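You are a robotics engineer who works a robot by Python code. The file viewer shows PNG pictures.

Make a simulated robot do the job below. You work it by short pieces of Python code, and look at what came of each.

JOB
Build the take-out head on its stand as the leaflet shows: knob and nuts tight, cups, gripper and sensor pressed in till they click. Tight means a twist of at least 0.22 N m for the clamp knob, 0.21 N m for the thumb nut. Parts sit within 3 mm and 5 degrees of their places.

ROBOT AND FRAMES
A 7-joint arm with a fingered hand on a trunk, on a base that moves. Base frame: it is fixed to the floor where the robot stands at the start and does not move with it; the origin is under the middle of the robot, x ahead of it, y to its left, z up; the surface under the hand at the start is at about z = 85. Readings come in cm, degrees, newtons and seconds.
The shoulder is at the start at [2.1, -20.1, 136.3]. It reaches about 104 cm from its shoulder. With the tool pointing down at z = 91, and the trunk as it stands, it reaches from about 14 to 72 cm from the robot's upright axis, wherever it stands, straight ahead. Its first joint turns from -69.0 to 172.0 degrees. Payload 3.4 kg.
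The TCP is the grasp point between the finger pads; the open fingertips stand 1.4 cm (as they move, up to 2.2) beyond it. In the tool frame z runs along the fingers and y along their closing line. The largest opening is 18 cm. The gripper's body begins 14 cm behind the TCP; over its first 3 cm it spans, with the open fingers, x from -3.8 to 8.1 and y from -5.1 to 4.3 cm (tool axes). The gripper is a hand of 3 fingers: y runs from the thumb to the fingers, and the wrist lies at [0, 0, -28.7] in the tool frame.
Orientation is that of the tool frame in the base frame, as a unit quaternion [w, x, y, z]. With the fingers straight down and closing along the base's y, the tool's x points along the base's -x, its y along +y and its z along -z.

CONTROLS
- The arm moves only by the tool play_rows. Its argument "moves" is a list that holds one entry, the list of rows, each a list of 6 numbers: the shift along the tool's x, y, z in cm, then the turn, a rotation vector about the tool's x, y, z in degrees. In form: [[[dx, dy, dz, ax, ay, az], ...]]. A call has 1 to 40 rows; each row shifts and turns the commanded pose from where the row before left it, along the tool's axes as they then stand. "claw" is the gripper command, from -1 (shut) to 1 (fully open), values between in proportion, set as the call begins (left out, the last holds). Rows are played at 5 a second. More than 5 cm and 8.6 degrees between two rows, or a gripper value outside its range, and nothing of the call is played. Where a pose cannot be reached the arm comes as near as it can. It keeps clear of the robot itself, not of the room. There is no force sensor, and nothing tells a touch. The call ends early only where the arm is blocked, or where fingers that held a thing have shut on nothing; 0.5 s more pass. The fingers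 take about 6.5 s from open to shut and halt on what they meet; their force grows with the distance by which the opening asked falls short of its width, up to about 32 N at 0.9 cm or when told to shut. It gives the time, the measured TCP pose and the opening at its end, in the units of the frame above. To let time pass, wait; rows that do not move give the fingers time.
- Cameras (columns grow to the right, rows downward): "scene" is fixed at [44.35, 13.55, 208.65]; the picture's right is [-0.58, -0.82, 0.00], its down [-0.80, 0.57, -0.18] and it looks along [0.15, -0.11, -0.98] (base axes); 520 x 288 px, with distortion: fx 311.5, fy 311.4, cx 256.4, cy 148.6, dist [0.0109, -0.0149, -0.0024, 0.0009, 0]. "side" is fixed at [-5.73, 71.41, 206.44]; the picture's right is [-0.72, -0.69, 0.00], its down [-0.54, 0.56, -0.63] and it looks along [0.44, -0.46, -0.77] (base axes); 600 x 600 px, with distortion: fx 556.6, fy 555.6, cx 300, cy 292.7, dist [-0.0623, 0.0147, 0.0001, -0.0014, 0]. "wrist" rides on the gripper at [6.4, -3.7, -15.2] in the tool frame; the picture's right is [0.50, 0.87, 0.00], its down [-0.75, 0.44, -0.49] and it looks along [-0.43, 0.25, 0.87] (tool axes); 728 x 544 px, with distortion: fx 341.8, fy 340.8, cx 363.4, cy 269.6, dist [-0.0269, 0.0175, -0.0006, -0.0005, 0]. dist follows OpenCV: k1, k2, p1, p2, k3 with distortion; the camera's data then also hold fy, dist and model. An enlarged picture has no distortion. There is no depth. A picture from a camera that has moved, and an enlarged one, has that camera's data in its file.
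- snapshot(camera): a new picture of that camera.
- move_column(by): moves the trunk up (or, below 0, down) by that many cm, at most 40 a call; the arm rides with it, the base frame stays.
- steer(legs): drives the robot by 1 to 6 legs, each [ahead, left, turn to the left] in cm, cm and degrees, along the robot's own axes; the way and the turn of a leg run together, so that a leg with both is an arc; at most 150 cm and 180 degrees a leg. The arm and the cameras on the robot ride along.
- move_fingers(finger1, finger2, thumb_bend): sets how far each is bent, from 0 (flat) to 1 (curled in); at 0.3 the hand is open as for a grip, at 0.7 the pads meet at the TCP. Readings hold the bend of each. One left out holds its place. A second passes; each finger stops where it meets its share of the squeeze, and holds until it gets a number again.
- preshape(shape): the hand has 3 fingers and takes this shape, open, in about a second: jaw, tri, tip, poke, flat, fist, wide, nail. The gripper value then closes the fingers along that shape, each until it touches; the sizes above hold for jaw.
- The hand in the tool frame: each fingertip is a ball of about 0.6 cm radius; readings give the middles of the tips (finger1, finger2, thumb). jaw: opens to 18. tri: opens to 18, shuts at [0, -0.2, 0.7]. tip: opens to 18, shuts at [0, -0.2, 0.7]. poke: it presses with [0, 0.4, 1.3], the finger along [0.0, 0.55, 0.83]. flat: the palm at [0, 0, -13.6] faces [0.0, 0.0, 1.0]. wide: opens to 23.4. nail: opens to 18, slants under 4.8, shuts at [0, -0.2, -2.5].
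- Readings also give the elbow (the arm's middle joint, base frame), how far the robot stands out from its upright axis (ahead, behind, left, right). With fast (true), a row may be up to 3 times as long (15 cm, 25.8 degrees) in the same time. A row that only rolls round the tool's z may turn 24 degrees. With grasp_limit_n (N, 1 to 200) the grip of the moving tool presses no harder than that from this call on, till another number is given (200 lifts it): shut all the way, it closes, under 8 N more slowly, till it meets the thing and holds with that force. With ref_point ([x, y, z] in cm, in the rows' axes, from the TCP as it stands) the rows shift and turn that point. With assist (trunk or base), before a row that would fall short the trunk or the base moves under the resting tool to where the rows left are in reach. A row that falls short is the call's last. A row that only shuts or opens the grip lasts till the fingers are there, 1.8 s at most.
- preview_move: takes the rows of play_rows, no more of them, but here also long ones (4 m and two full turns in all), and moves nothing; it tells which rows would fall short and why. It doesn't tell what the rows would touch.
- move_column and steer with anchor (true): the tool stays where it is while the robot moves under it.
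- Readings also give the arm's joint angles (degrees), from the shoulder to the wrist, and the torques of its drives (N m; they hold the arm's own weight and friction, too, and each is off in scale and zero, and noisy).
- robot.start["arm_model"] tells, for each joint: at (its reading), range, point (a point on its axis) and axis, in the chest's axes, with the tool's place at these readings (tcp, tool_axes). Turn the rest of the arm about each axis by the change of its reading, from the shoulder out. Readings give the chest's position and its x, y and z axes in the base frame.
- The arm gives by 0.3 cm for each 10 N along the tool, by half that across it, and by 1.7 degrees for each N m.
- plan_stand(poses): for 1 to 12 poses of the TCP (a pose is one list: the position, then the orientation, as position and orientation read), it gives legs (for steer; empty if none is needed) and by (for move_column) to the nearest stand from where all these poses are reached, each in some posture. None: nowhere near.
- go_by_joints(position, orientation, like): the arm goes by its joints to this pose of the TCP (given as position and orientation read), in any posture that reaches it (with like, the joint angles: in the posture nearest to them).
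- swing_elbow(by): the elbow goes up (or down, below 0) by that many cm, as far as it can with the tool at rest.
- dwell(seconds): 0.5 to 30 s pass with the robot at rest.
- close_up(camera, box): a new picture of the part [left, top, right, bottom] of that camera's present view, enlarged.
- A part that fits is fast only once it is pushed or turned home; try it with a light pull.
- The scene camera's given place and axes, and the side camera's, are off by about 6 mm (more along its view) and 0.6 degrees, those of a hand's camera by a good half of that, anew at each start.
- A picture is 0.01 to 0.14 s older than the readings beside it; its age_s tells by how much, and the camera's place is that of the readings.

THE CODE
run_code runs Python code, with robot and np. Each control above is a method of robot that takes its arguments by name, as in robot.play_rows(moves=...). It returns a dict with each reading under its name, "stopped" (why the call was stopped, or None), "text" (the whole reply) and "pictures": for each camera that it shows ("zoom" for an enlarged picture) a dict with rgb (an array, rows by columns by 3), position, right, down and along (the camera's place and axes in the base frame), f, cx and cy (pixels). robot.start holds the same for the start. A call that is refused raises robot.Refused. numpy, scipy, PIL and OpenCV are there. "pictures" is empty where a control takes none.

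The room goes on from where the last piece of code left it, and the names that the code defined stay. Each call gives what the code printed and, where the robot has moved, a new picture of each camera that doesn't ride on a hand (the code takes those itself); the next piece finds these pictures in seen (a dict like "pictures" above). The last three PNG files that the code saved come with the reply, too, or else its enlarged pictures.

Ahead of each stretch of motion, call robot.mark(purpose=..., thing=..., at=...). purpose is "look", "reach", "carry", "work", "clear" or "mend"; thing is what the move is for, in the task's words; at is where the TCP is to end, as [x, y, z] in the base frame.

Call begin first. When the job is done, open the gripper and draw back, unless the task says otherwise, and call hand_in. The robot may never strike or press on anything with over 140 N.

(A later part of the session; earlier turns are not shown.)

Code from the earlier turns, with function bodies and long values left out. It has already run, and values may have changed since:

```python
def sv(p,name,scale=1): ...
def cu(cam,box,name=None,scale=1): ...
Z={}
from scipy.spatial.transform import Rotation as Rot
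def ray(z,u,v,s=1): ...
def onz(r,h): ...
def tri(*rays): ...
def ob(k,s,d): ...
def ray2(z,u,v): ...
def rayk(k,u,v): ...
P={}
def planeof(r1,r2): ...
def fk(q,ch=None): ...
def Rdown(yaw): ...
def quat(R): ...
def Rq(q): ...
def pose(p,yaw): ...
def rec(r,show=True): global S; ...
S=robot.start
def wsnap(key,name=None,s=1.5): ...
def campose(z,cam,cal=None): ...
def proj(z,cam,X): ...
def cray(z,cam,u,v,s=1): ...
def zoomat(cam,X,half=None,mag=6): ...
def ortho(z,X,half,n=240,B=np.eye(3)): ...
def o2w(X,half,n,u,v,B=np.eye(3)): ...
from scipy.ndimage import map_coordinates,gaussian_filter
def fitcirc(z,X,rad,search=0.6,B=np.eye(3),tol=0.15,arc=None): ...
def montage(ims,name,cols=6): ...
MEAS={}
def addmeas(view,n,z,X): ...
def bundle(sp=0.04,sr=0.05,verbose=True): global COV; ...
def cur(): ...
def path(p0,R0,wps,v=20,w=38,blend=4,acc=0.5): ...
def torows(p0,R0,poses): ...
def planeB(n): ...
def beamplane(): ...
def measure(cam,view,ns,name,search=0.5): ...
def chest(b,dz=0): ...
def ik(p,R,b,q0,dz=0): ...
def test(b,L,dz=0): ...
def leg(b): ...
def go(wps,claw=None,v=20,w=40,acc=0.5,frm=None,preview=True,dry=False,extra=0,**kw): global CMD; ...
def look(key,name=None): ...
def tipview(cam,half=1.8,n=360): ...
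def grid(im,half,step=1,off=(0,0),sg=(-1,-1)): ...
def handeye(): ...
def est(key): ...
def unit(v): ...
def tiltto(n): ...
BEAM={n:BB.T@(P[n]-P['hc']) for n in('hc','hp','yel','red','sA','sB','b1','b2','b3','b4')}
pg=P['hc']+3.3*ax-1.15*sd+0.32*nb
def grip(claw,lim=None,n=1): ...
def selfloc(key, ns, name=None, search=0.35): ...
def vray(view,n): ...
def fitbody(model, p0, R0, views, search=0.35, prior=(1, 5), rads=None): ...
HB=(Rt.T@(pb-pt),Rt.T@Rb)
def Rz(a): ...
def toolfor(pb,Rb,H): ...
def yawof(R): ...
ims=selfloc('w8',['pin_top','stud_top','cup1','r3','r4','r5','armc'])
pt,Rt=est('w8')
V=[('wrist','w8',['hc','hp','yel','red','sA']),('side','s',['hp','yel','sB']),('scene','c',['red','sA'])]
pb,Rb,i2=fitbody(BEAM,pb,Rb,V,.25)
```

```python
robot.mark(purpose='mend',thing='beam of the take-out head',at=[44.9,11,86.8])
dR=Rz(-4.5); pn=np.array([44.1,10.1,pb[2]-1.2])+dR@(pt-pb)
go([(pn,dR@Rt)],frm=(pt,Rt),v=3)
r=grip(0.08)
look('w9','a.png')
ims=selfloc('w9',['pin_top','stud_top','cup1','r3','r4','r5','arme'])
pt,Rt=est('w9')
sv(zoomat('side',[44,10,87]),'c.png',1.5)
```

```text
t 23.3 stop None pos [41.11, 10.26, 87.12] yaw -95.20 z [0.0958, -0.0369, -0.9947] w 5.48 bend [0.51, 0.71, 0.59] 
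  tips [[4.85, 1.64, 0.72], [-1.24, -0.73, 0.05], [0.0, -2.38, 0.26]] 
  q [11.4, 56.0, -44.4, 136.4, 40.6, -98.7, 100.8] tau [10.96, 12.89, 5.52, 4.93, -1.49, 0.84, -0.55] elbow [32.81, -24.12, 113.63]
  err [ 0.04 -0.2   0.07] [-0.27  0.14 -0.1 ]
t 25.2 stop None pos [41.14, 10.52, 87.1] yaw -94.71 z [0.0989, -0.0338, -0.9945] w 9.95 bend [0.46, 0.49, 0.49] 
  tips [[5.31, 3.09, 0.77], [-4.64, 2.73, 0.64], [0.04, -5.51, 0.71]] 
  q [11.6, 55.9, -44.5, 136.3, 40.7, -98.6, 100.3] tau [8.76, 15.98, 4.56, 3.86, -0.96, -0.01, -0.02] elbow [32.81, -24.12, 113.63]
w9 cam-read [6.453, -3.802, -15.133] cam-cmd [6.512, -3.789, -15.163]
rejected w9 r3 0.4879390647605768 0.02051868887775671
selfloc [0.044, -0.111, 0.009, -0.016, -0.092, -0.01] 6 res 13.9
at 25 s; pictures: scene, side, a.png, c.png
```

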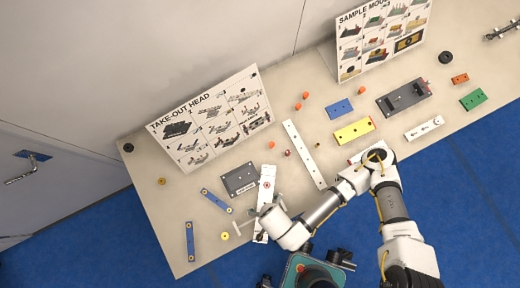

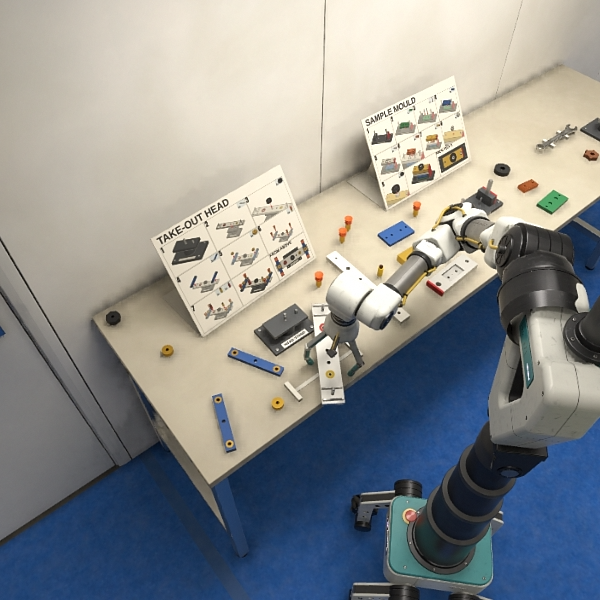

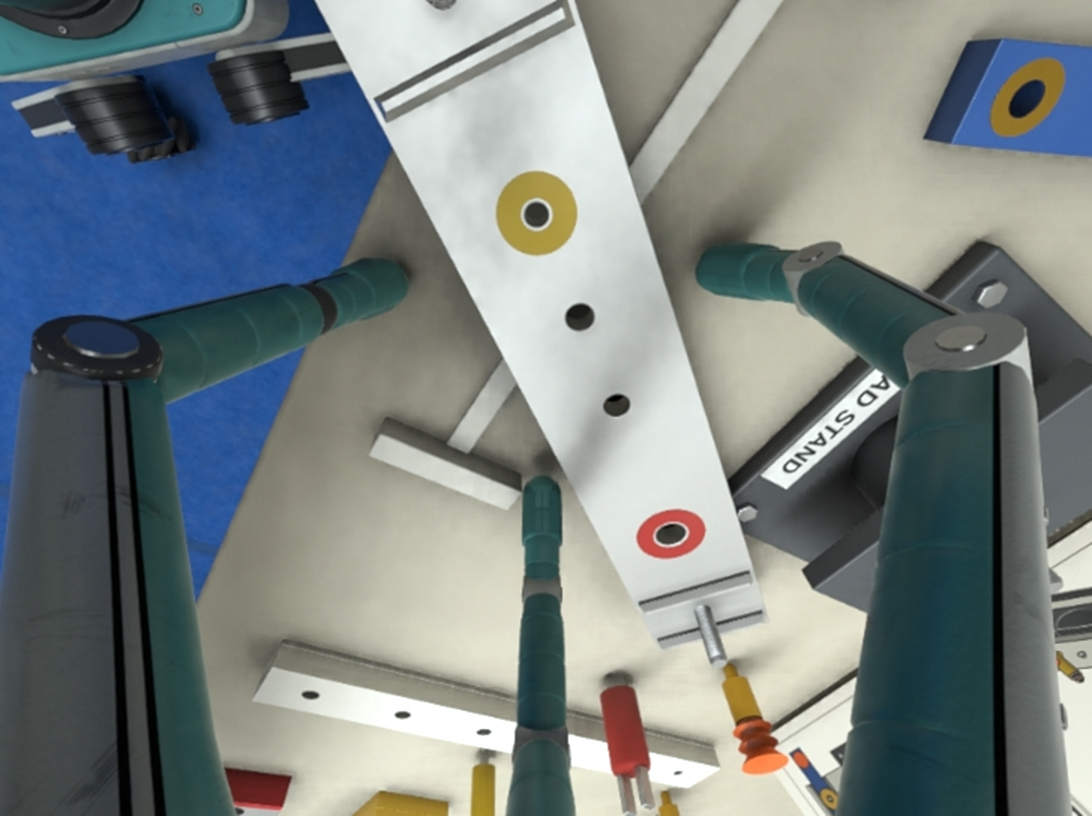

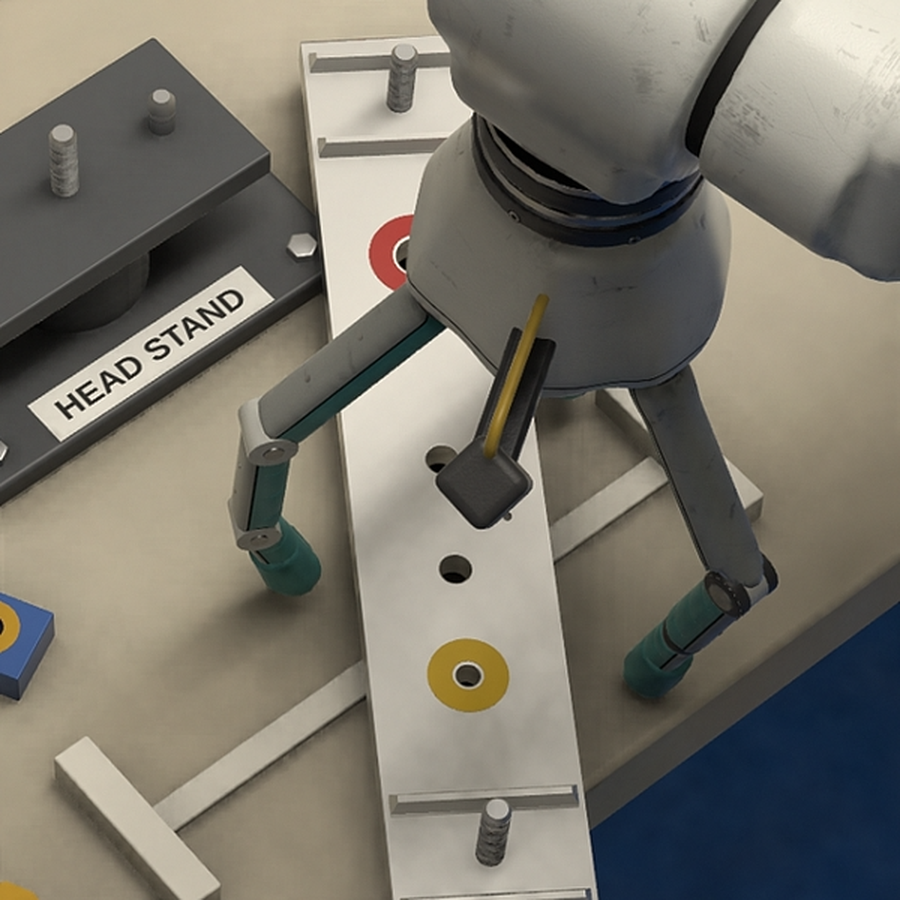

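```python
def track(model,pb,Rb,V,name='b.png',extra=[],s0=.6):
    import io,contextlib
    with contextlib.redirect_stdout(io.StringIO()):
        for s in (s0,.4): pb,Rb,i2=fitbody(model,pb,Rb,V,s)
    pb,Rb,i2=fitbody(model,pb,Rb,V,.2); montage(extra+i2,name); print('pose',pb,'yaw %.2f'%yawof(Rb),'n',np.round(Rb[:,2],4).tolist()); return pb,Rb
hc0=onz(cray(Z['w9'],'wrist',617,405,1.5),86.7); y0=onz(cray(Z['w9'],'wrist',537,213,1.5),86.4)
a=unit(y0-hc0); n=unit([0,0,1]-a*a[2]); print(hc0,y0)
V=[('wrist','w9',['hc','hp','yel','red','sA']),('side','s',['hp','yel','sB','sA']),('scene','c',['red','sA'])]
pb,Rb=track(BEAM,hc0,np.array([a,np.cross(n,a),n]).T,V,extra=ims)
for n in('tp2','tp1','bolt2','armc','r4','nut2','cup1','stud_top','pin_top'): print(n,P[n])
# end face, seen square-on
X=pb+Rb@[15,0,0]; B=np.array([Rb[:,2],-Rb[:,1],Rb[:,0]]).T
i1=grid(ortho(zoomat('side',X),X,3.5,560,B),3.5,.5)
ua=unit(P['brm2']-P['brm1']); X=P['brmc']+ua*7.4; B=np.array([[0,0,1],np.cross(ua,[0,0,1]),ua]).T
i2=grid(ortho(zoomat('side',X),X,2,560,B),2,.5)
B=np.array([ua,np.cross([0,0,1],ua),[0,0,1]]).T
i3=grid(ortho(zoomat('side',X),X,2,560,B),2,.5)
montage([('',i1),('',i2),('',i3)],'a.png',3)
```

```text
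[44.15 10.14 86.7 ] [38.94 14.85 86.4 ]
body shift [0.0, 0.001, 0.001, 0.02, -0.008, 0.002] res 3.8
pose [44.14 10.2  86.65] yaw 138.10 n [-0.0616, 0.0035, 0.9981]
tp2 [53.58  7.38 89.89]
tp1 [59.08  6.62 89.89]
bolt2 [53.96 18.73 86.3 ]
armc [55.43 25.02 86.29]
r4 [ 48.39 -13.64  86.7 ]
nut2 [42.68 29.67 86.69]
cup1 [61.02 -4.95 90.5 ]
stud_top [57.02 12.48 92.7 ]
pin_top [56.54  8.91 91.49]
at 25 s; pictures: b.png, a.png
```

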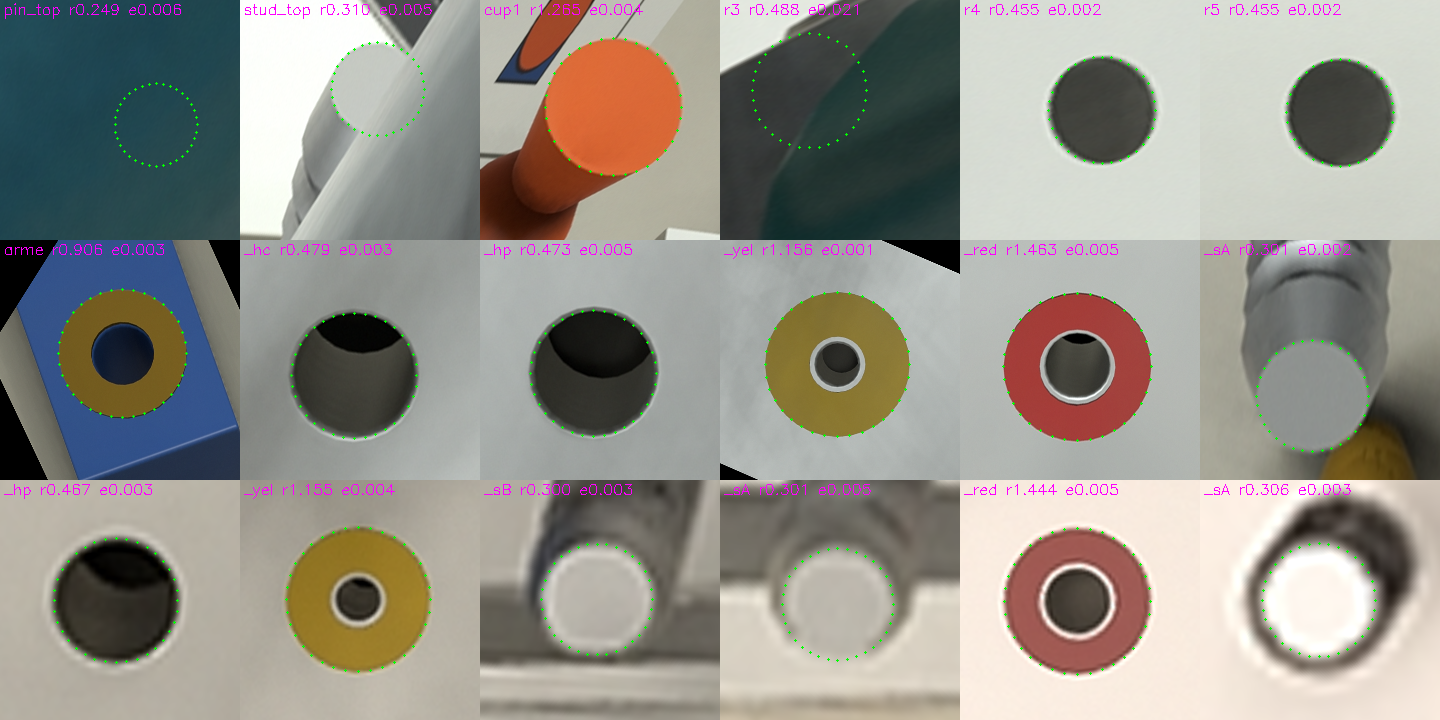

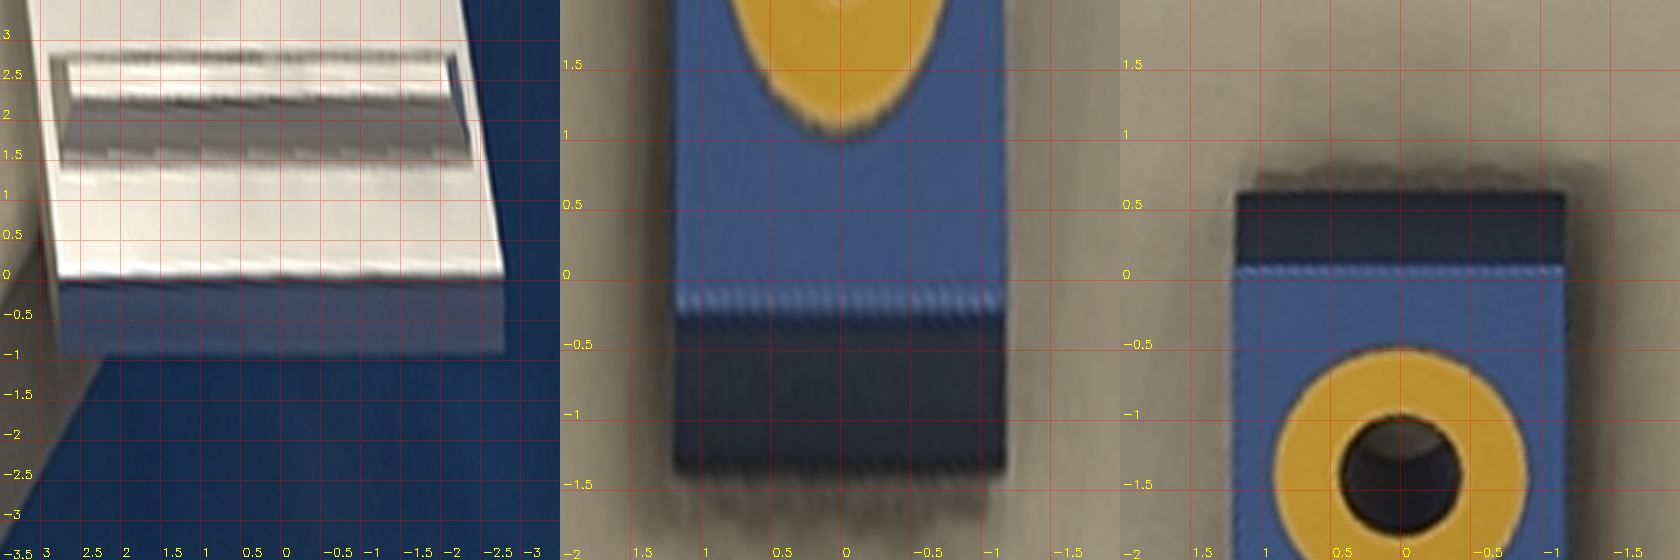

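```python
_fc=fitcirc
def fitcirc(z,X,rad,search=0.6,B=np.eye(3),tol=0.15,arc=None):
    X2,r,e,vis=_fc(z,X,rad,search,B,tol,arc)
    th=np.linspace(0,2*np.pi,36,endpoint=False); f=gaussian_filter(z['rgb'].astype(np.float32),(1,1,0)); c=[]
    for k in(-.05,.05):
        uv=proj(z,z['cam'],X2+(r+k)*(np.outer(np.cos(th),B[:,0])+np.outer(np.sin(th),B[:,1])))
        c.append(np.stack([map_coordinates(f[...,j],[uv[:,1],uv[:,0]],order=1,mode='nearest') for j in range(3)],-1))
    if np.median(np.linalg.norm(c[0]-c[1],axis=1))<6: e=1
    return X2,r,e,vis
MEAS.pop(('w9','pin_top'),None); selfloc('w9',['cup1','r4','r5','arme']); pt,Rt=est('w9')
left=-Rb[:,1]; Rg=tiltto(Rb[:,2])@Rdown(np.degrees(np.arctan2(left[1],left[0]))-90); pg=pb+1.1*left+0.1*Rb[:,2]; print(pg)
robot.mark(purpose='mend',thing='beam of the take-out head',at=pg.tolist())
go([(pt+[0,0,2.3],Rt),(pg+[0,0,2.5],Rg),(pg,Rg)],frm=(pt,Rt),v=[5,8,4],acc=.35)
look('w10','a.png')
ims=selfloc('w10',['pin_top','stud_top','cup1','r4','r5','r6','arme','armd','nut2'],'b.png')
pt,Rt=est('w10')
for t in S['fingertips']: print(Rb.T@(pt+Rt@t-pb))
sv(zoomat('side',[44,10,87]),'c.png',1.5)
```

```text
selfloc [-0.002, -0.067, 0.005, 0.049, -0.039, -0.032] 4 res 1.1
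[44.87 11.02 86.79]
t 28.4 stop None pos [44.78, 11.09, 86.8] yaw -41.78 z [0.0636, -0.0072, -0.998] w 9.63 bend [0.48, 0.49, 0.49] 
  tips [[4.72, 2.85, 0.79], [-4.64, 2.73, 0.64], [0.04, -5.51, 0.71]] 
  q [20.5, 60.8, -49.8, 130.9, 48.7, -90.6, 45.6] tau [10.33, 15.55, 5.27, 3.09, -1.07, 0.07, 0.04] elbow [35.56, -24.47, 117.26]
  err [-0.09  0.07  0.01] [-0.21 -0.11 -0.05]
w10 cam-read [6.408, -3.747, -15.284] cam-cmd [6.586, -3.726, -15.283]
rejected w10 pin_top 0.23840697603573374 1
rejected w10 arme 0.9520893734343797 0.01510312338705792
rejected w10 armd 0.8924563386818161 1
selfloc [-0.005, -0.056, 0.065, 0.034, 0.006, 0.001] 2 res 1.1
[ 4.76 -3.99 -0.65]
[-4.6  -3.88 -0.47]
[ 0.08  4.36 -0.55]
at 28 s; pictures: scene, side, a.png, b.png, c.png
```

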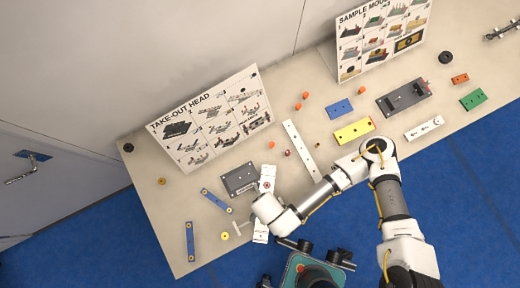

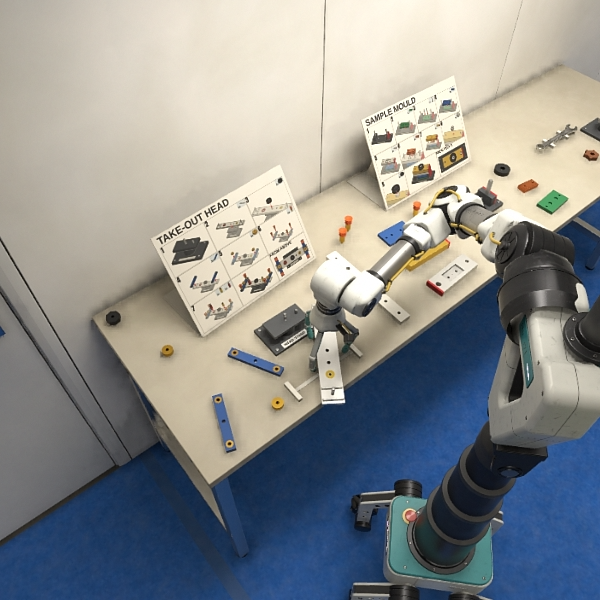

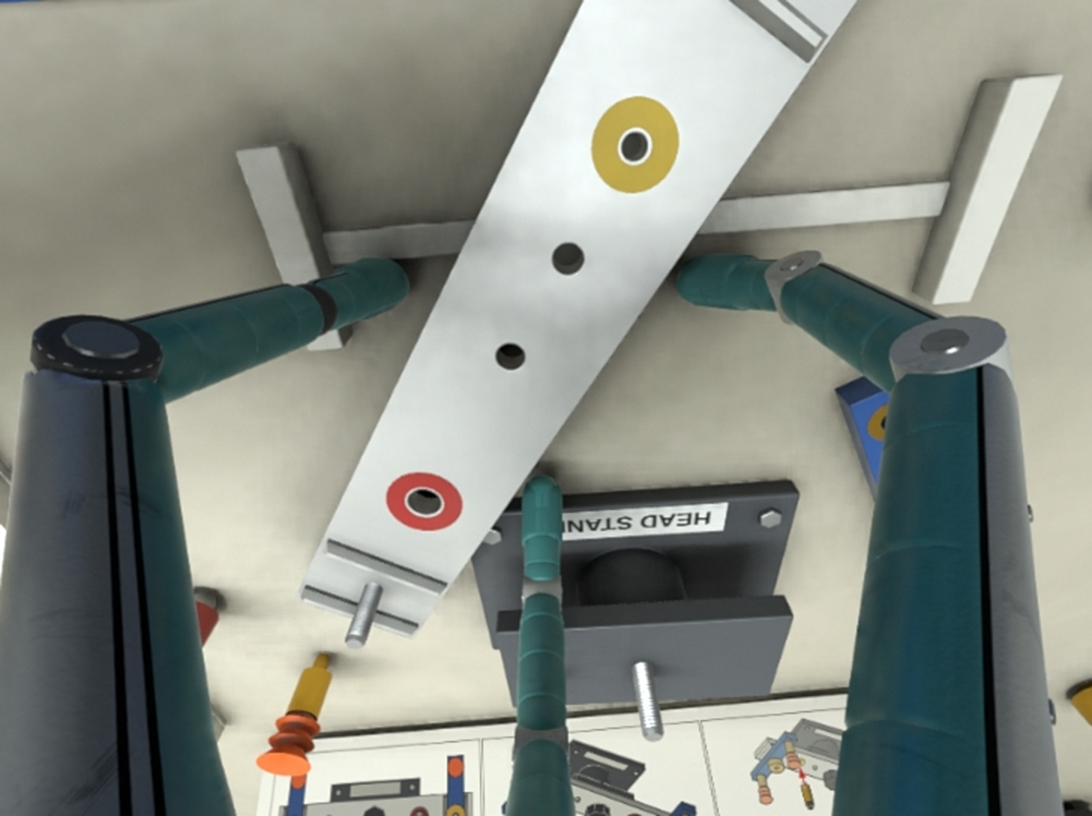

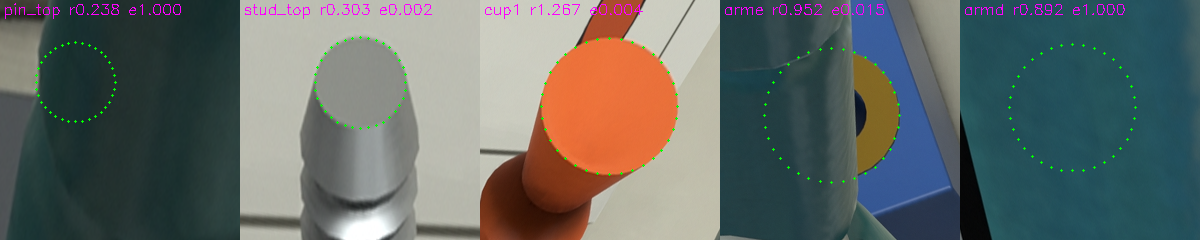

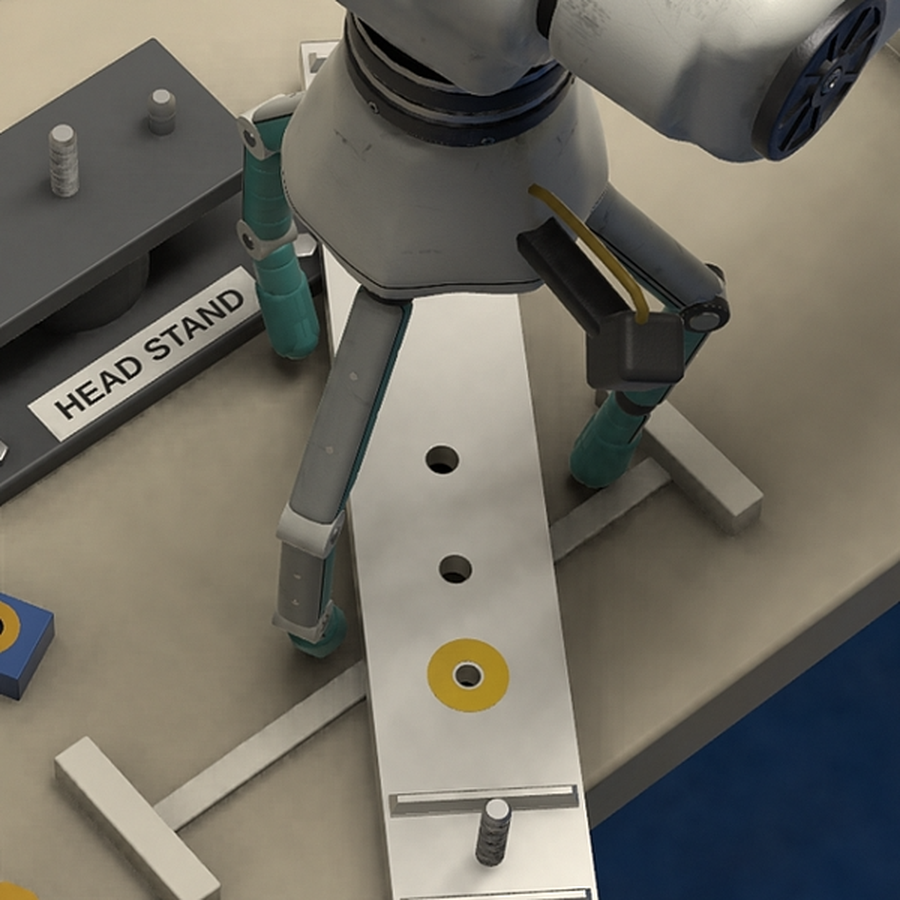

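```python
go([(pt+[0,0,-.08],Rt)],frm=(pt,Rt),acc=.1,claw=-0.36,grasp_limit_n=24,extra=8)
look('w11','a.png')
ims=selfloc('w11',['stud_top','cup1']); pt,Rt=est('w11')
V=[('wrist','w11',['hc','hp','yel','red','sA']),('side','s',['hc','hp','yel','sB']),('scene','c',['red','sA','sB'])]
pb,Rb=track(BEAM,pb,Rb,V,extra=ims)
for t in S['fingertips']: print(Rb.T@(pt+Rt@t-pb))
print('tp2',Rb.T@(P['tp2']-pb))
```

```text
t 30.9 stop None pos [44.72, 10.9, 86.66] yaw -41.78 z [0.0643, -0.0053, -0.9979] w 6.07 bend [0.62, 0.62, 0.53] 
  tips [[1.78, 2.0, 0.46], [-1.6, 2.03, 0.46], [-0.03, -4.27, 0.69]] 
  q [20.2, 60.8, -49.9, 130.9, 48.4, -90.3, 45.7] tau [11.08, 17.63, 6.1, 3.54, -1.38, -0.09, 0.0] elbow [35.73, -24.41, 117.64]
  err [-0.15 -0.18 -0.1 ] [ 0.05 -0.06 -0.01]
w11 cam-read [6.605, -3.658, -15.164] cam-cmd [6.606, -3.911, -15.064]
selfloc [-0.017, 0.049, 0.039, 0.008, 0.026, 0.017] 2 res 0.8
body shift [0.0, 0.0, 0.0, 0.002, -0.0, -0.001] res 1.3
pose [44.   10.08 86.65] yaw 138.07 n [-0.0675, -0.0133, 0.9976]
[ 1.8  -3.22 -0.57]
[-1.58 -3.25 -0.54]
[-0.01  3.05 -0.68]
tp2 [-9.06 -4.55  2.62]
at 31 s; pictures: scene, side, a.png, b.png
```

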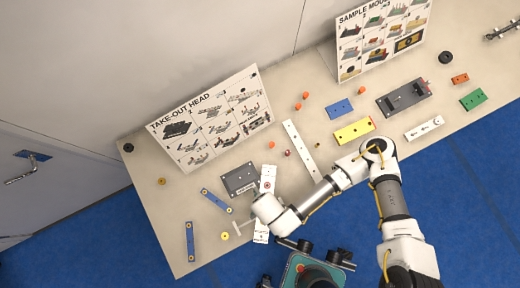

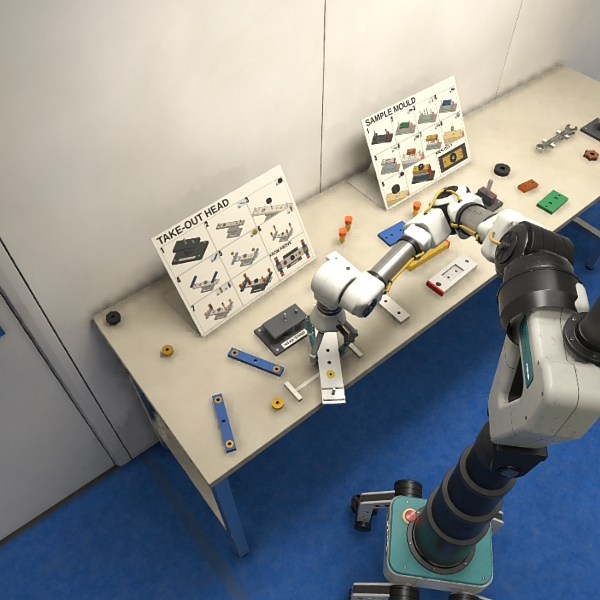

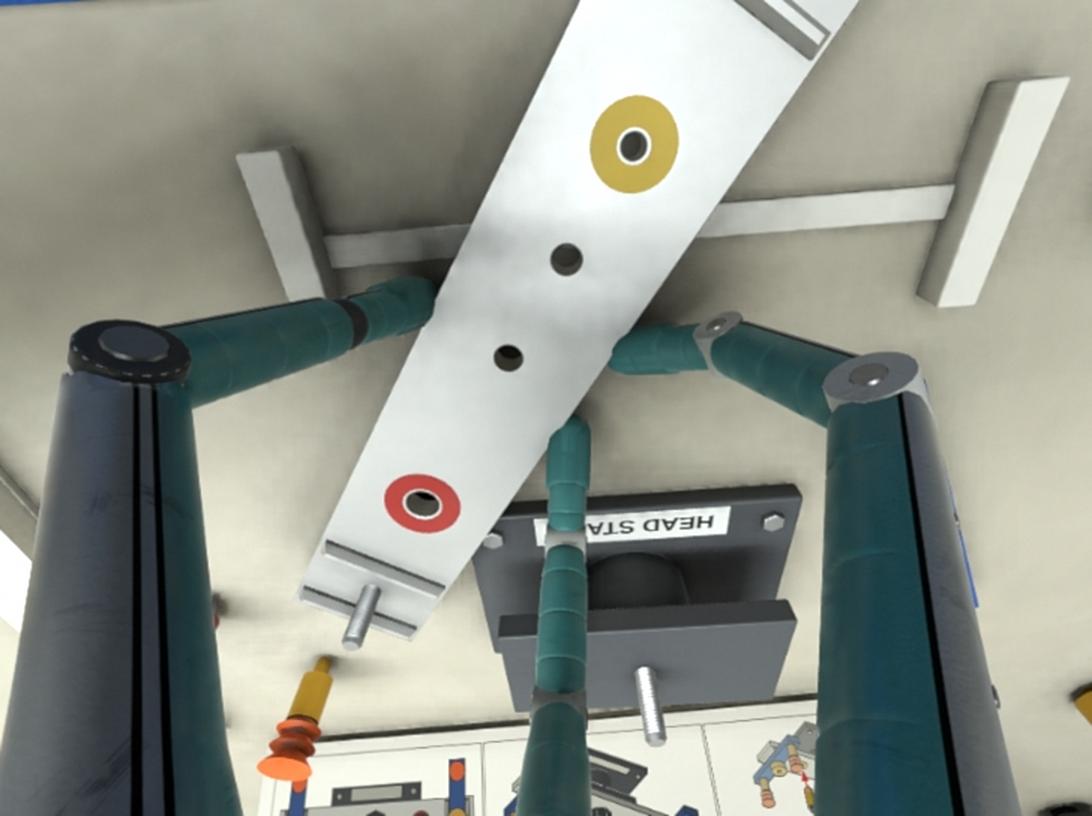

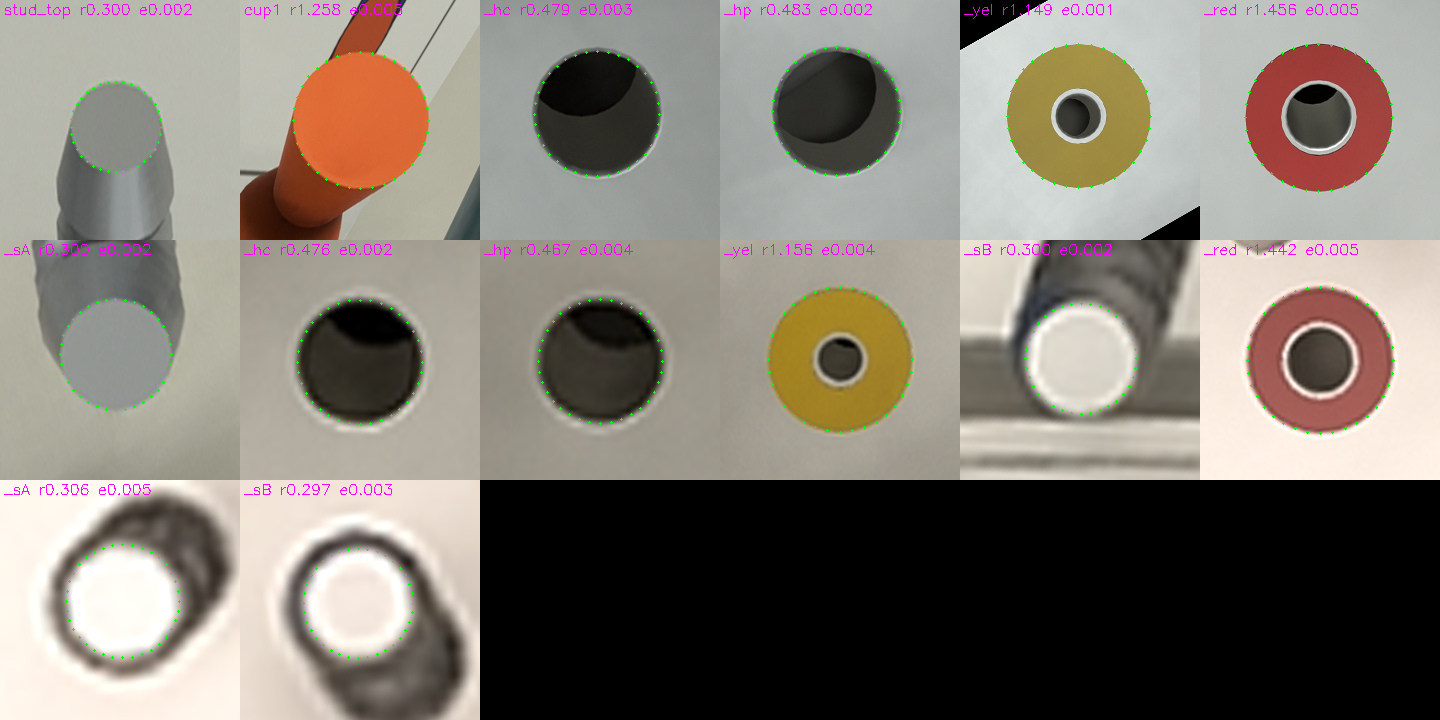

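```python
HB=(Rt.T@(pb-pt),Rt.T@Rb)
d=P['pin_top']-P['stud_top']; YB=np.degrees(np.arctan2(d[1],d[0])); print(YB,np.linalg.norm(d[:2]))
st=P['stud_top']; goal=toolfor(st+[0,0,1.7],Rz(YB),HB)
robot.mark(purpose='carry',thing='beam of the take-out head',at=(goal[0]-[0,0,3.5]).tolist())
go([(pt+[0,0,5.5],Rt),toolfor([45.5,10.3,95.5],Rz(140),HB),toolfor(st+[0,0,2.8],Rz(YB-10),HB),goal],frm=(pt,Rt),v=[7,8,10,4],w=38)
look('w12','a.png')
ims=selfloc('w12',['armd','armc','arme','brm1','brmc','brm2','nut2','nut1','cup1']); pt,Rt=est('w12')
V=[('wrist','w12',['hc','hp','yel','red','sA']),('side','s',['hc','hp','red','sA']),('scene','c',['red','sA'])]
pb,Rb=track(BEAM,pt+Rt@HB[0],Rt@HB[1],V,extra=ims)
for t in S['fingertips']: print(Rb.T@(pt+Rt@t-pb))
print('stud in beam',Rb.T@(P['stud_top']-pb),'pin',Rb.T@(P['pin_top']-pb))
sv(zoomat('side',st),'c.png',1.5)
```

```text
-97.60816909470262 3.6035144140194877
t 36.4 stop None pos [55.84, 12.7, 94.4] yaw 82.29 z [0.0188, 0.0058, -0.9998] w 6.12 bend [0.62, 0.62, 0.53] 
  tips [[1.88, 2.08, 0.4], [-1.67, 2.04, 0.4], [-0.03, -4.27, 0.69]] 
  q [43.2, 61.9, -54.0, 117.1, 67.5, -92.5, -89.3] tau [16.91, 14.66, 7.38, 2.52, -1.49, 0.07, 0.05] elbow [40.81, -21.3, 122.72]
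  err [0.04 0.09 0.06] [-0.13 -0.08 -0.09]
w12 cam-read [6.351, -3.576, -15.012] cam-cmd [6.23, -3.571, -15.09]
rejected w12 armd 0.862246961226648 1
rejected w12 armc 0.5033140728261255 1
rejected w12 arme 0.8427125335247844 0.02767163418264467
rejected w12 brm2 0.8273489856470959 1
rejected w12 nut1 0.44819690460053085 1
selfloc [-0.071, -0.075, -0.035, 0.024, -0.06, 0.009] 3 res 1.3
body shift [-0.001, 0.0, 0.002, -0.007, -0.002, -0.004] res 3.2
pose [56.96 12.7  94.34] yaw -97.56 n [0.0036, 0.0063, 1.0]
[ 1.89 -3.3  -0.55]
[-1.66 -3.25 -0.5 ]
[-0.    3.06 -0.69]
stud in beam [ 0.2   0.09 -1.65] pin [ 3.8   0.09 -2.88]
at 36 s; pictures: scene, side, a.png, b.png, c.png
```

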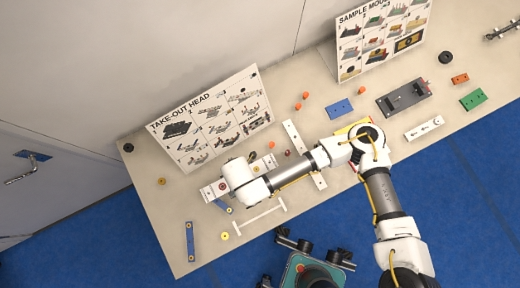

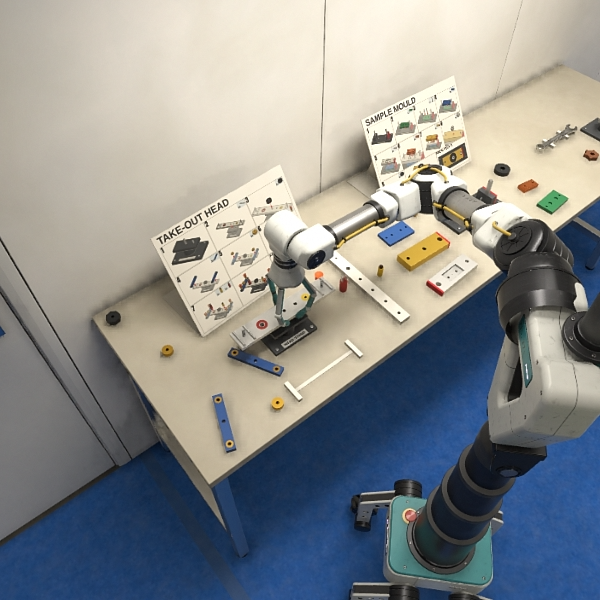

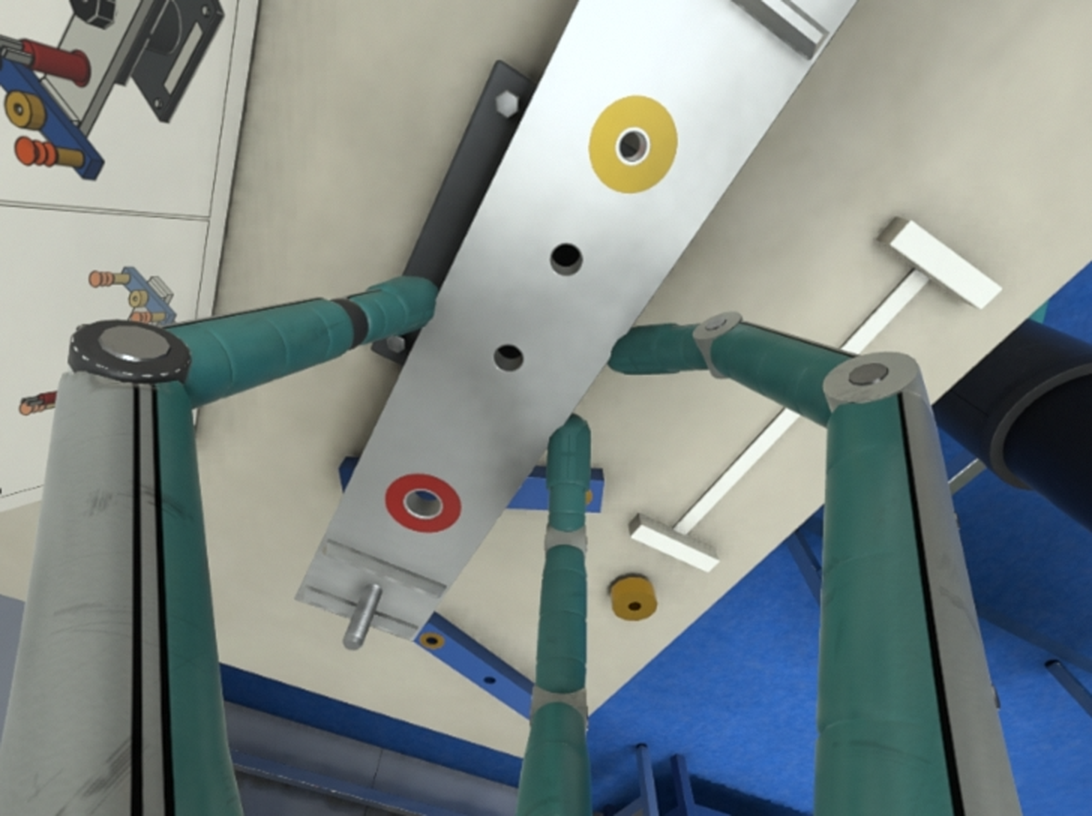

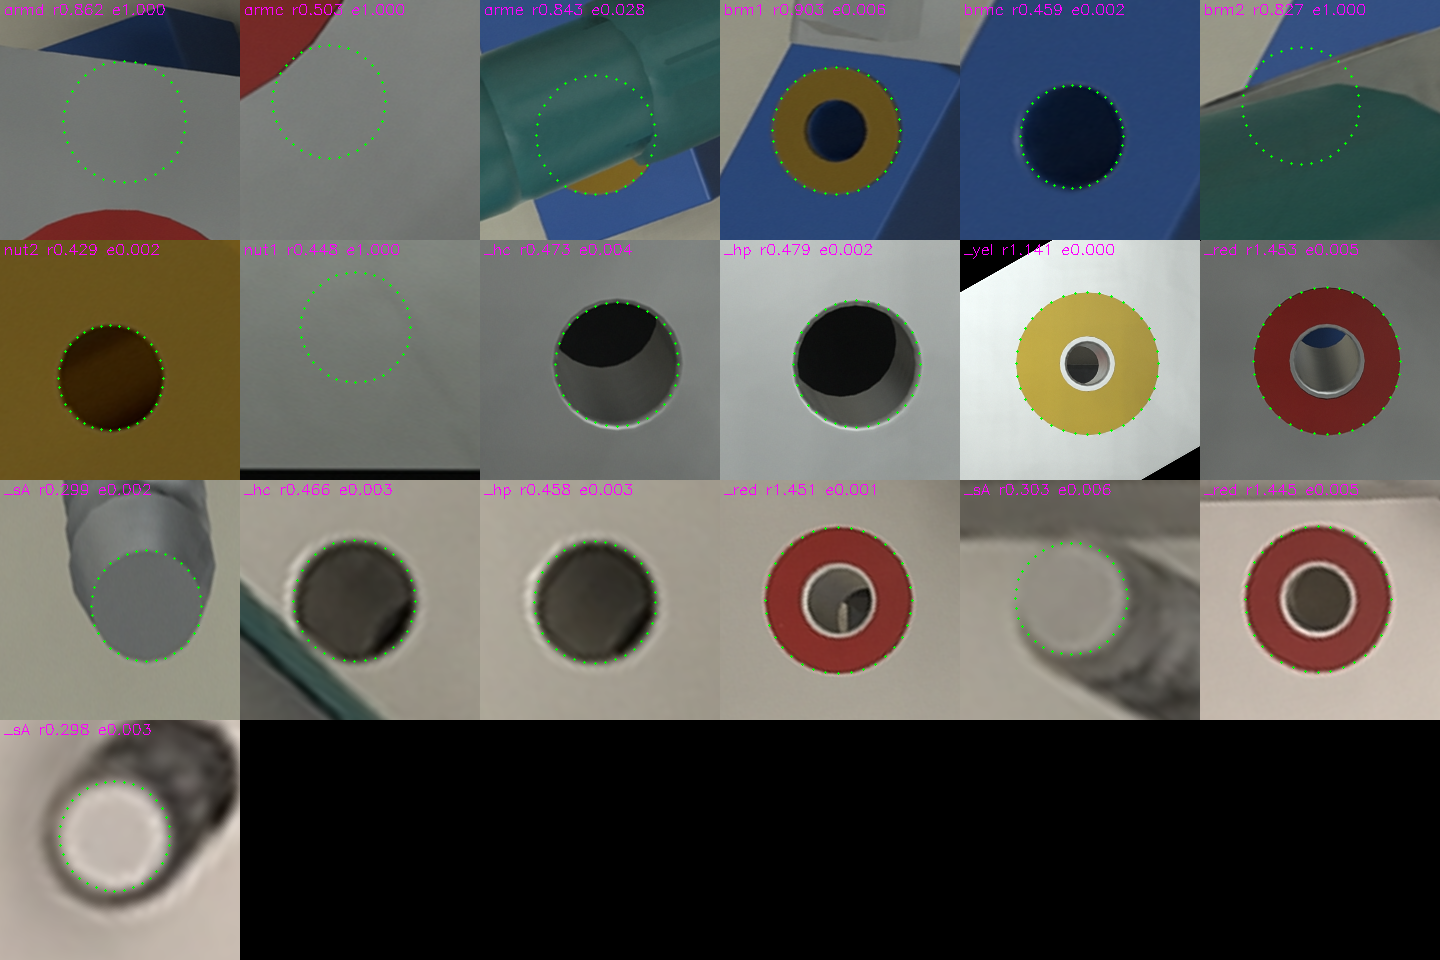

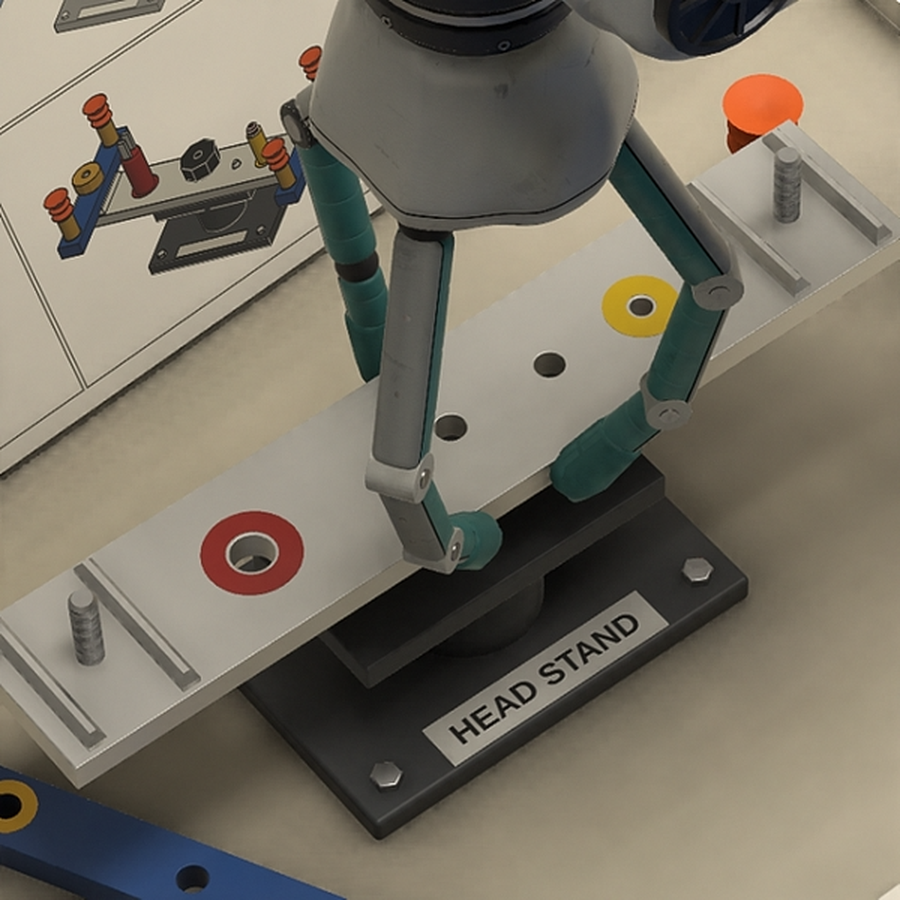

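```python
HB=(Rt.T@(pb-pt),Rt.T@Rb)
go([toolfor(st+[0,0,1.35],Rz(YB),HB),toolfor(st+[0,0,0.2],Rz(YB),HB)],frm=(pt,Rt),v=[1,1.5],acc=.25)
look('w13','a.png')
ims=selfloc('w13',['brm1','brmc','nut2']); pt,Rt=est('w13')
V=[('wrist','w13',['hp','yel','red','sA']),('side','s',['yel','hp','red','sB']),('scene','c',['red','sA'])]
pb,Rb=track(BEAM,pt+Rt@HB[0],Rt@HB[1],V,extra=ims)
print('stud in beam',Rb.T@(P['stud_top']-pb),'pin',Rb.T@(P['pin_top']-pb))
sv(zoomat('wrist',pb+Rb@[1.8,0,0],3),'b.png')
```

```text
t 38.1 stop None pos [55.86, 12.32, 92.91] yaw 82.45 z [0.0192, 0.0115, -0.9997] w 6.12 bend [0.62, 0.62, 0.53] 
  tips [[1.72, 2.05, 0.44], [-1.54, 2.05, 0.35], [-0.03, -4.27, 0.69]] 
  q [41.7, 62.2, -54.4, 116.7, 66.3, -90.4, -89.8] tau [17.0, 14.85, 7.56, 2.26, -1.47, 0.08, 0.0] elbow [40.4, -21.27, 122.47]
  err [ 0.06 -0.3   0.1 ] [-0.06  0.1   0.22]
w13 cam-read [6.245, -3.621, -15.137] cam-cmd [6.496, -3.768, -15.24]
selfloc [-0.01, -0.056, -0.064, 0.009, -0.021, 0.015] 3 res 1.1
body shift [-0.001, 0.0, 0.001, 0.002, 0.02, 0.003] res 4.0
pose [57.01 12.41 92.99] yaw -97.54 n [0.0001, 0.0007, 1.0]
stud in beam [-0.07 -0.   -0.29] pin [ 3.53 -0.01 -1.5 ]
at 38 s; pictures: scene, side, a.png, b.png
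```

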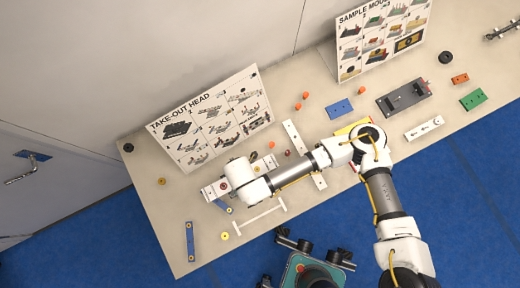

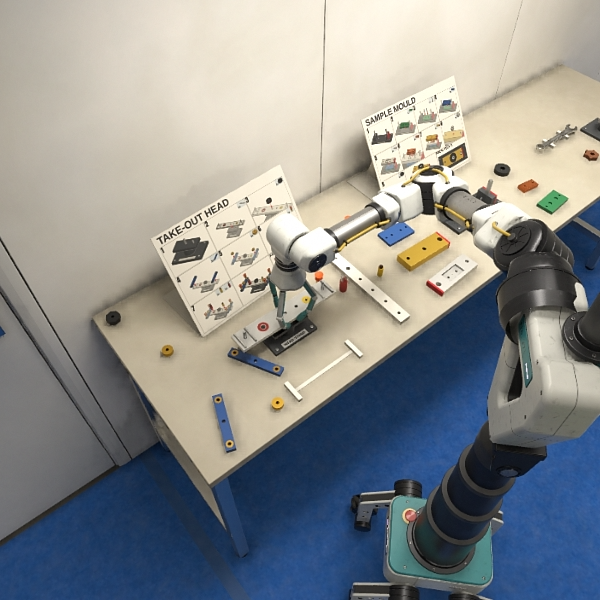

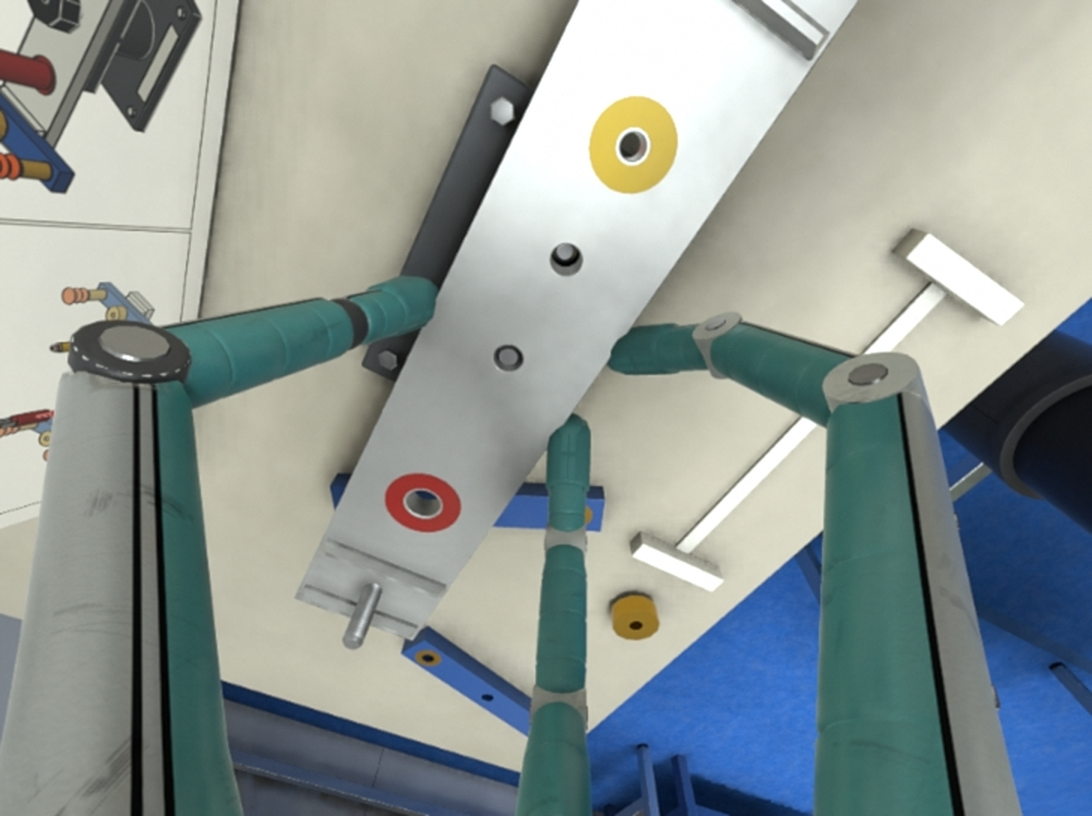

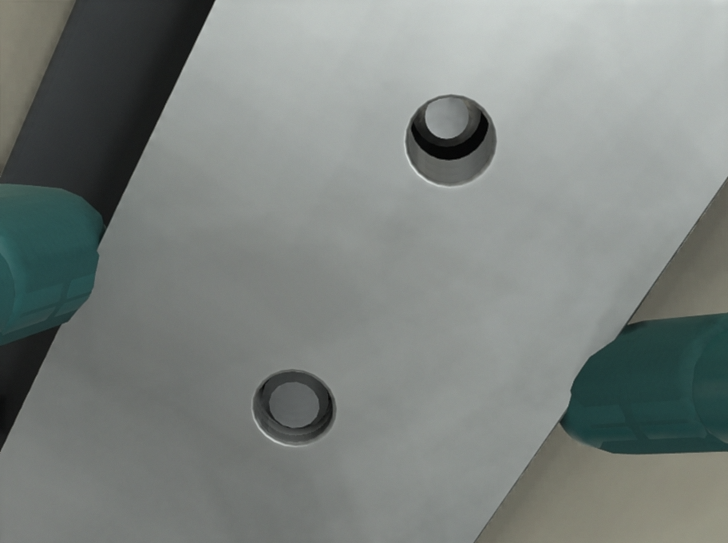

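```python
HB=(Rt.T@(pb-pt),Rt.T@Rb)
go([toolfor([st[0],st[1],90.88],Rz(YB),HB)],frm=(pt,Rt),v=2,acc=.3)
look('w14'); selfloc('w14',['brm1','brmc','nut2','stud_top','pin_top']); pt,Rt=est('w14')
V=[('wrist','w14',['yel','red','sA']),('side','s',['yel','red','sB']),('scene','c',['red','sA'])]
pb,Rb=track(BEAM,pt+Rt@HB[0],Rt@HB[1],V)
if pb[2]<91.1:
    robot.mark(purpose='clear',thing='beam of the take-out head',at=(pt+[0,0,10]).tolist())
    grip(0.0)
    look('w15','a.png'); selfloc('w15',['brm1','brmc','nut2','stud_top','pin_top']); pt,Rt=est('w15')
    V=[('wrist','w15',['yel','red','sA']),('side','s',['yel','red','sB']),('scene','c',['red','sA'])]
    pb,Rb=track(BEAM,pb,Rb,V)
ims=[]
for cam in('scene','side'):
    z=zoomat(cam,P['knob']); im=ortho(z,P['knob'],3.5,560); im=(255*(im/255.)**.55).astype(np.uint8); ims.append((cam,grid(im,3.5,1,P['knob'][:2])))
montage(ims,'c.png'); print(P['knob'],P['tc1'])
```

```text
t 39.7 stop None pos [55.91, 12.59, 90.95] yaw 82.29 z [0.0207, 0.0128, -0.9997] w 6.12 bend [0.62, 0.62, 0.53] 
  tips [[1.72, 2.05, 0.44], [-1.54, 2.05, 0.35], [-0.03, -4.27, 0.69]] 
  q [40.4, 61.3, -55.3, 115.2, 64.4, -88.6, -90.1] tau [15.11, 13.72, 6.56, 2.04, -1.13, 0.23, 0.0] elbow [40.42, -21.23, 121.55]
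  err [ 0.09 -0.01  0.13] [-0.01 -0.06 -0.01]
w14 cam-read [6.452, -3.593, -15.247] cam-cmd [6.442, -3.673, -15.377]
rejected w14 brm1 0.9107152159983822 0.009586151285663301
selfloc [-0.066, -0.038, -0.015, 0.034, -0.011, 0.005] 4 res 1.1
body shift [-0.0, 0.0, -0.0, -0.002, -0.008, -0.0] res 1.1
pose [57.01 12.52 91.08] yaw -97.56 n [-0.0003, -0.0008, 1.0]
t 41.3 stop None pos [55.9, 12.52, 90.8] yaw 82.29 z [0.0207, 0.0128, -0.9997] w 8.98 bend [0.5, 0.5, 0.49] 
  tips [[4.42, 2.49, 0.62], [-4.39, 2.56, 0.68], [0.01, -5.27, 0.67]] 
  q [40.2, 61.3, -55.5, 115.0, 64.2, -88.3, -90.3] tau [14.83, 15.58, 6.4, 2.23, -0.93, -0.02, -0.01] elbow [40.43, -21.36, 121.27]
w15 cam-read [6.461, -3.524, -15.298] cam-cmd [6.524, -3.601, -15.279]
selfloc [-0.134, -0.115, 0.086, 0.01, -0.05, 0.007] 5 res 2.2
rejected w15 _sA 0.30710671343827944 0.011064886488914901
body shift [-0.0, 0.0, 0.0, 0.004, 0.007, 0.0] res 1.3
pose [57.02 12.51 91.09] yaw -97.57 n [0.0009, -0.0018, 1.0]
[93.4  42.48 87.1 ] [99.3  45.96 85.12]
at 41 s; pictures: scene, side, a.png, b.png, c.png
```

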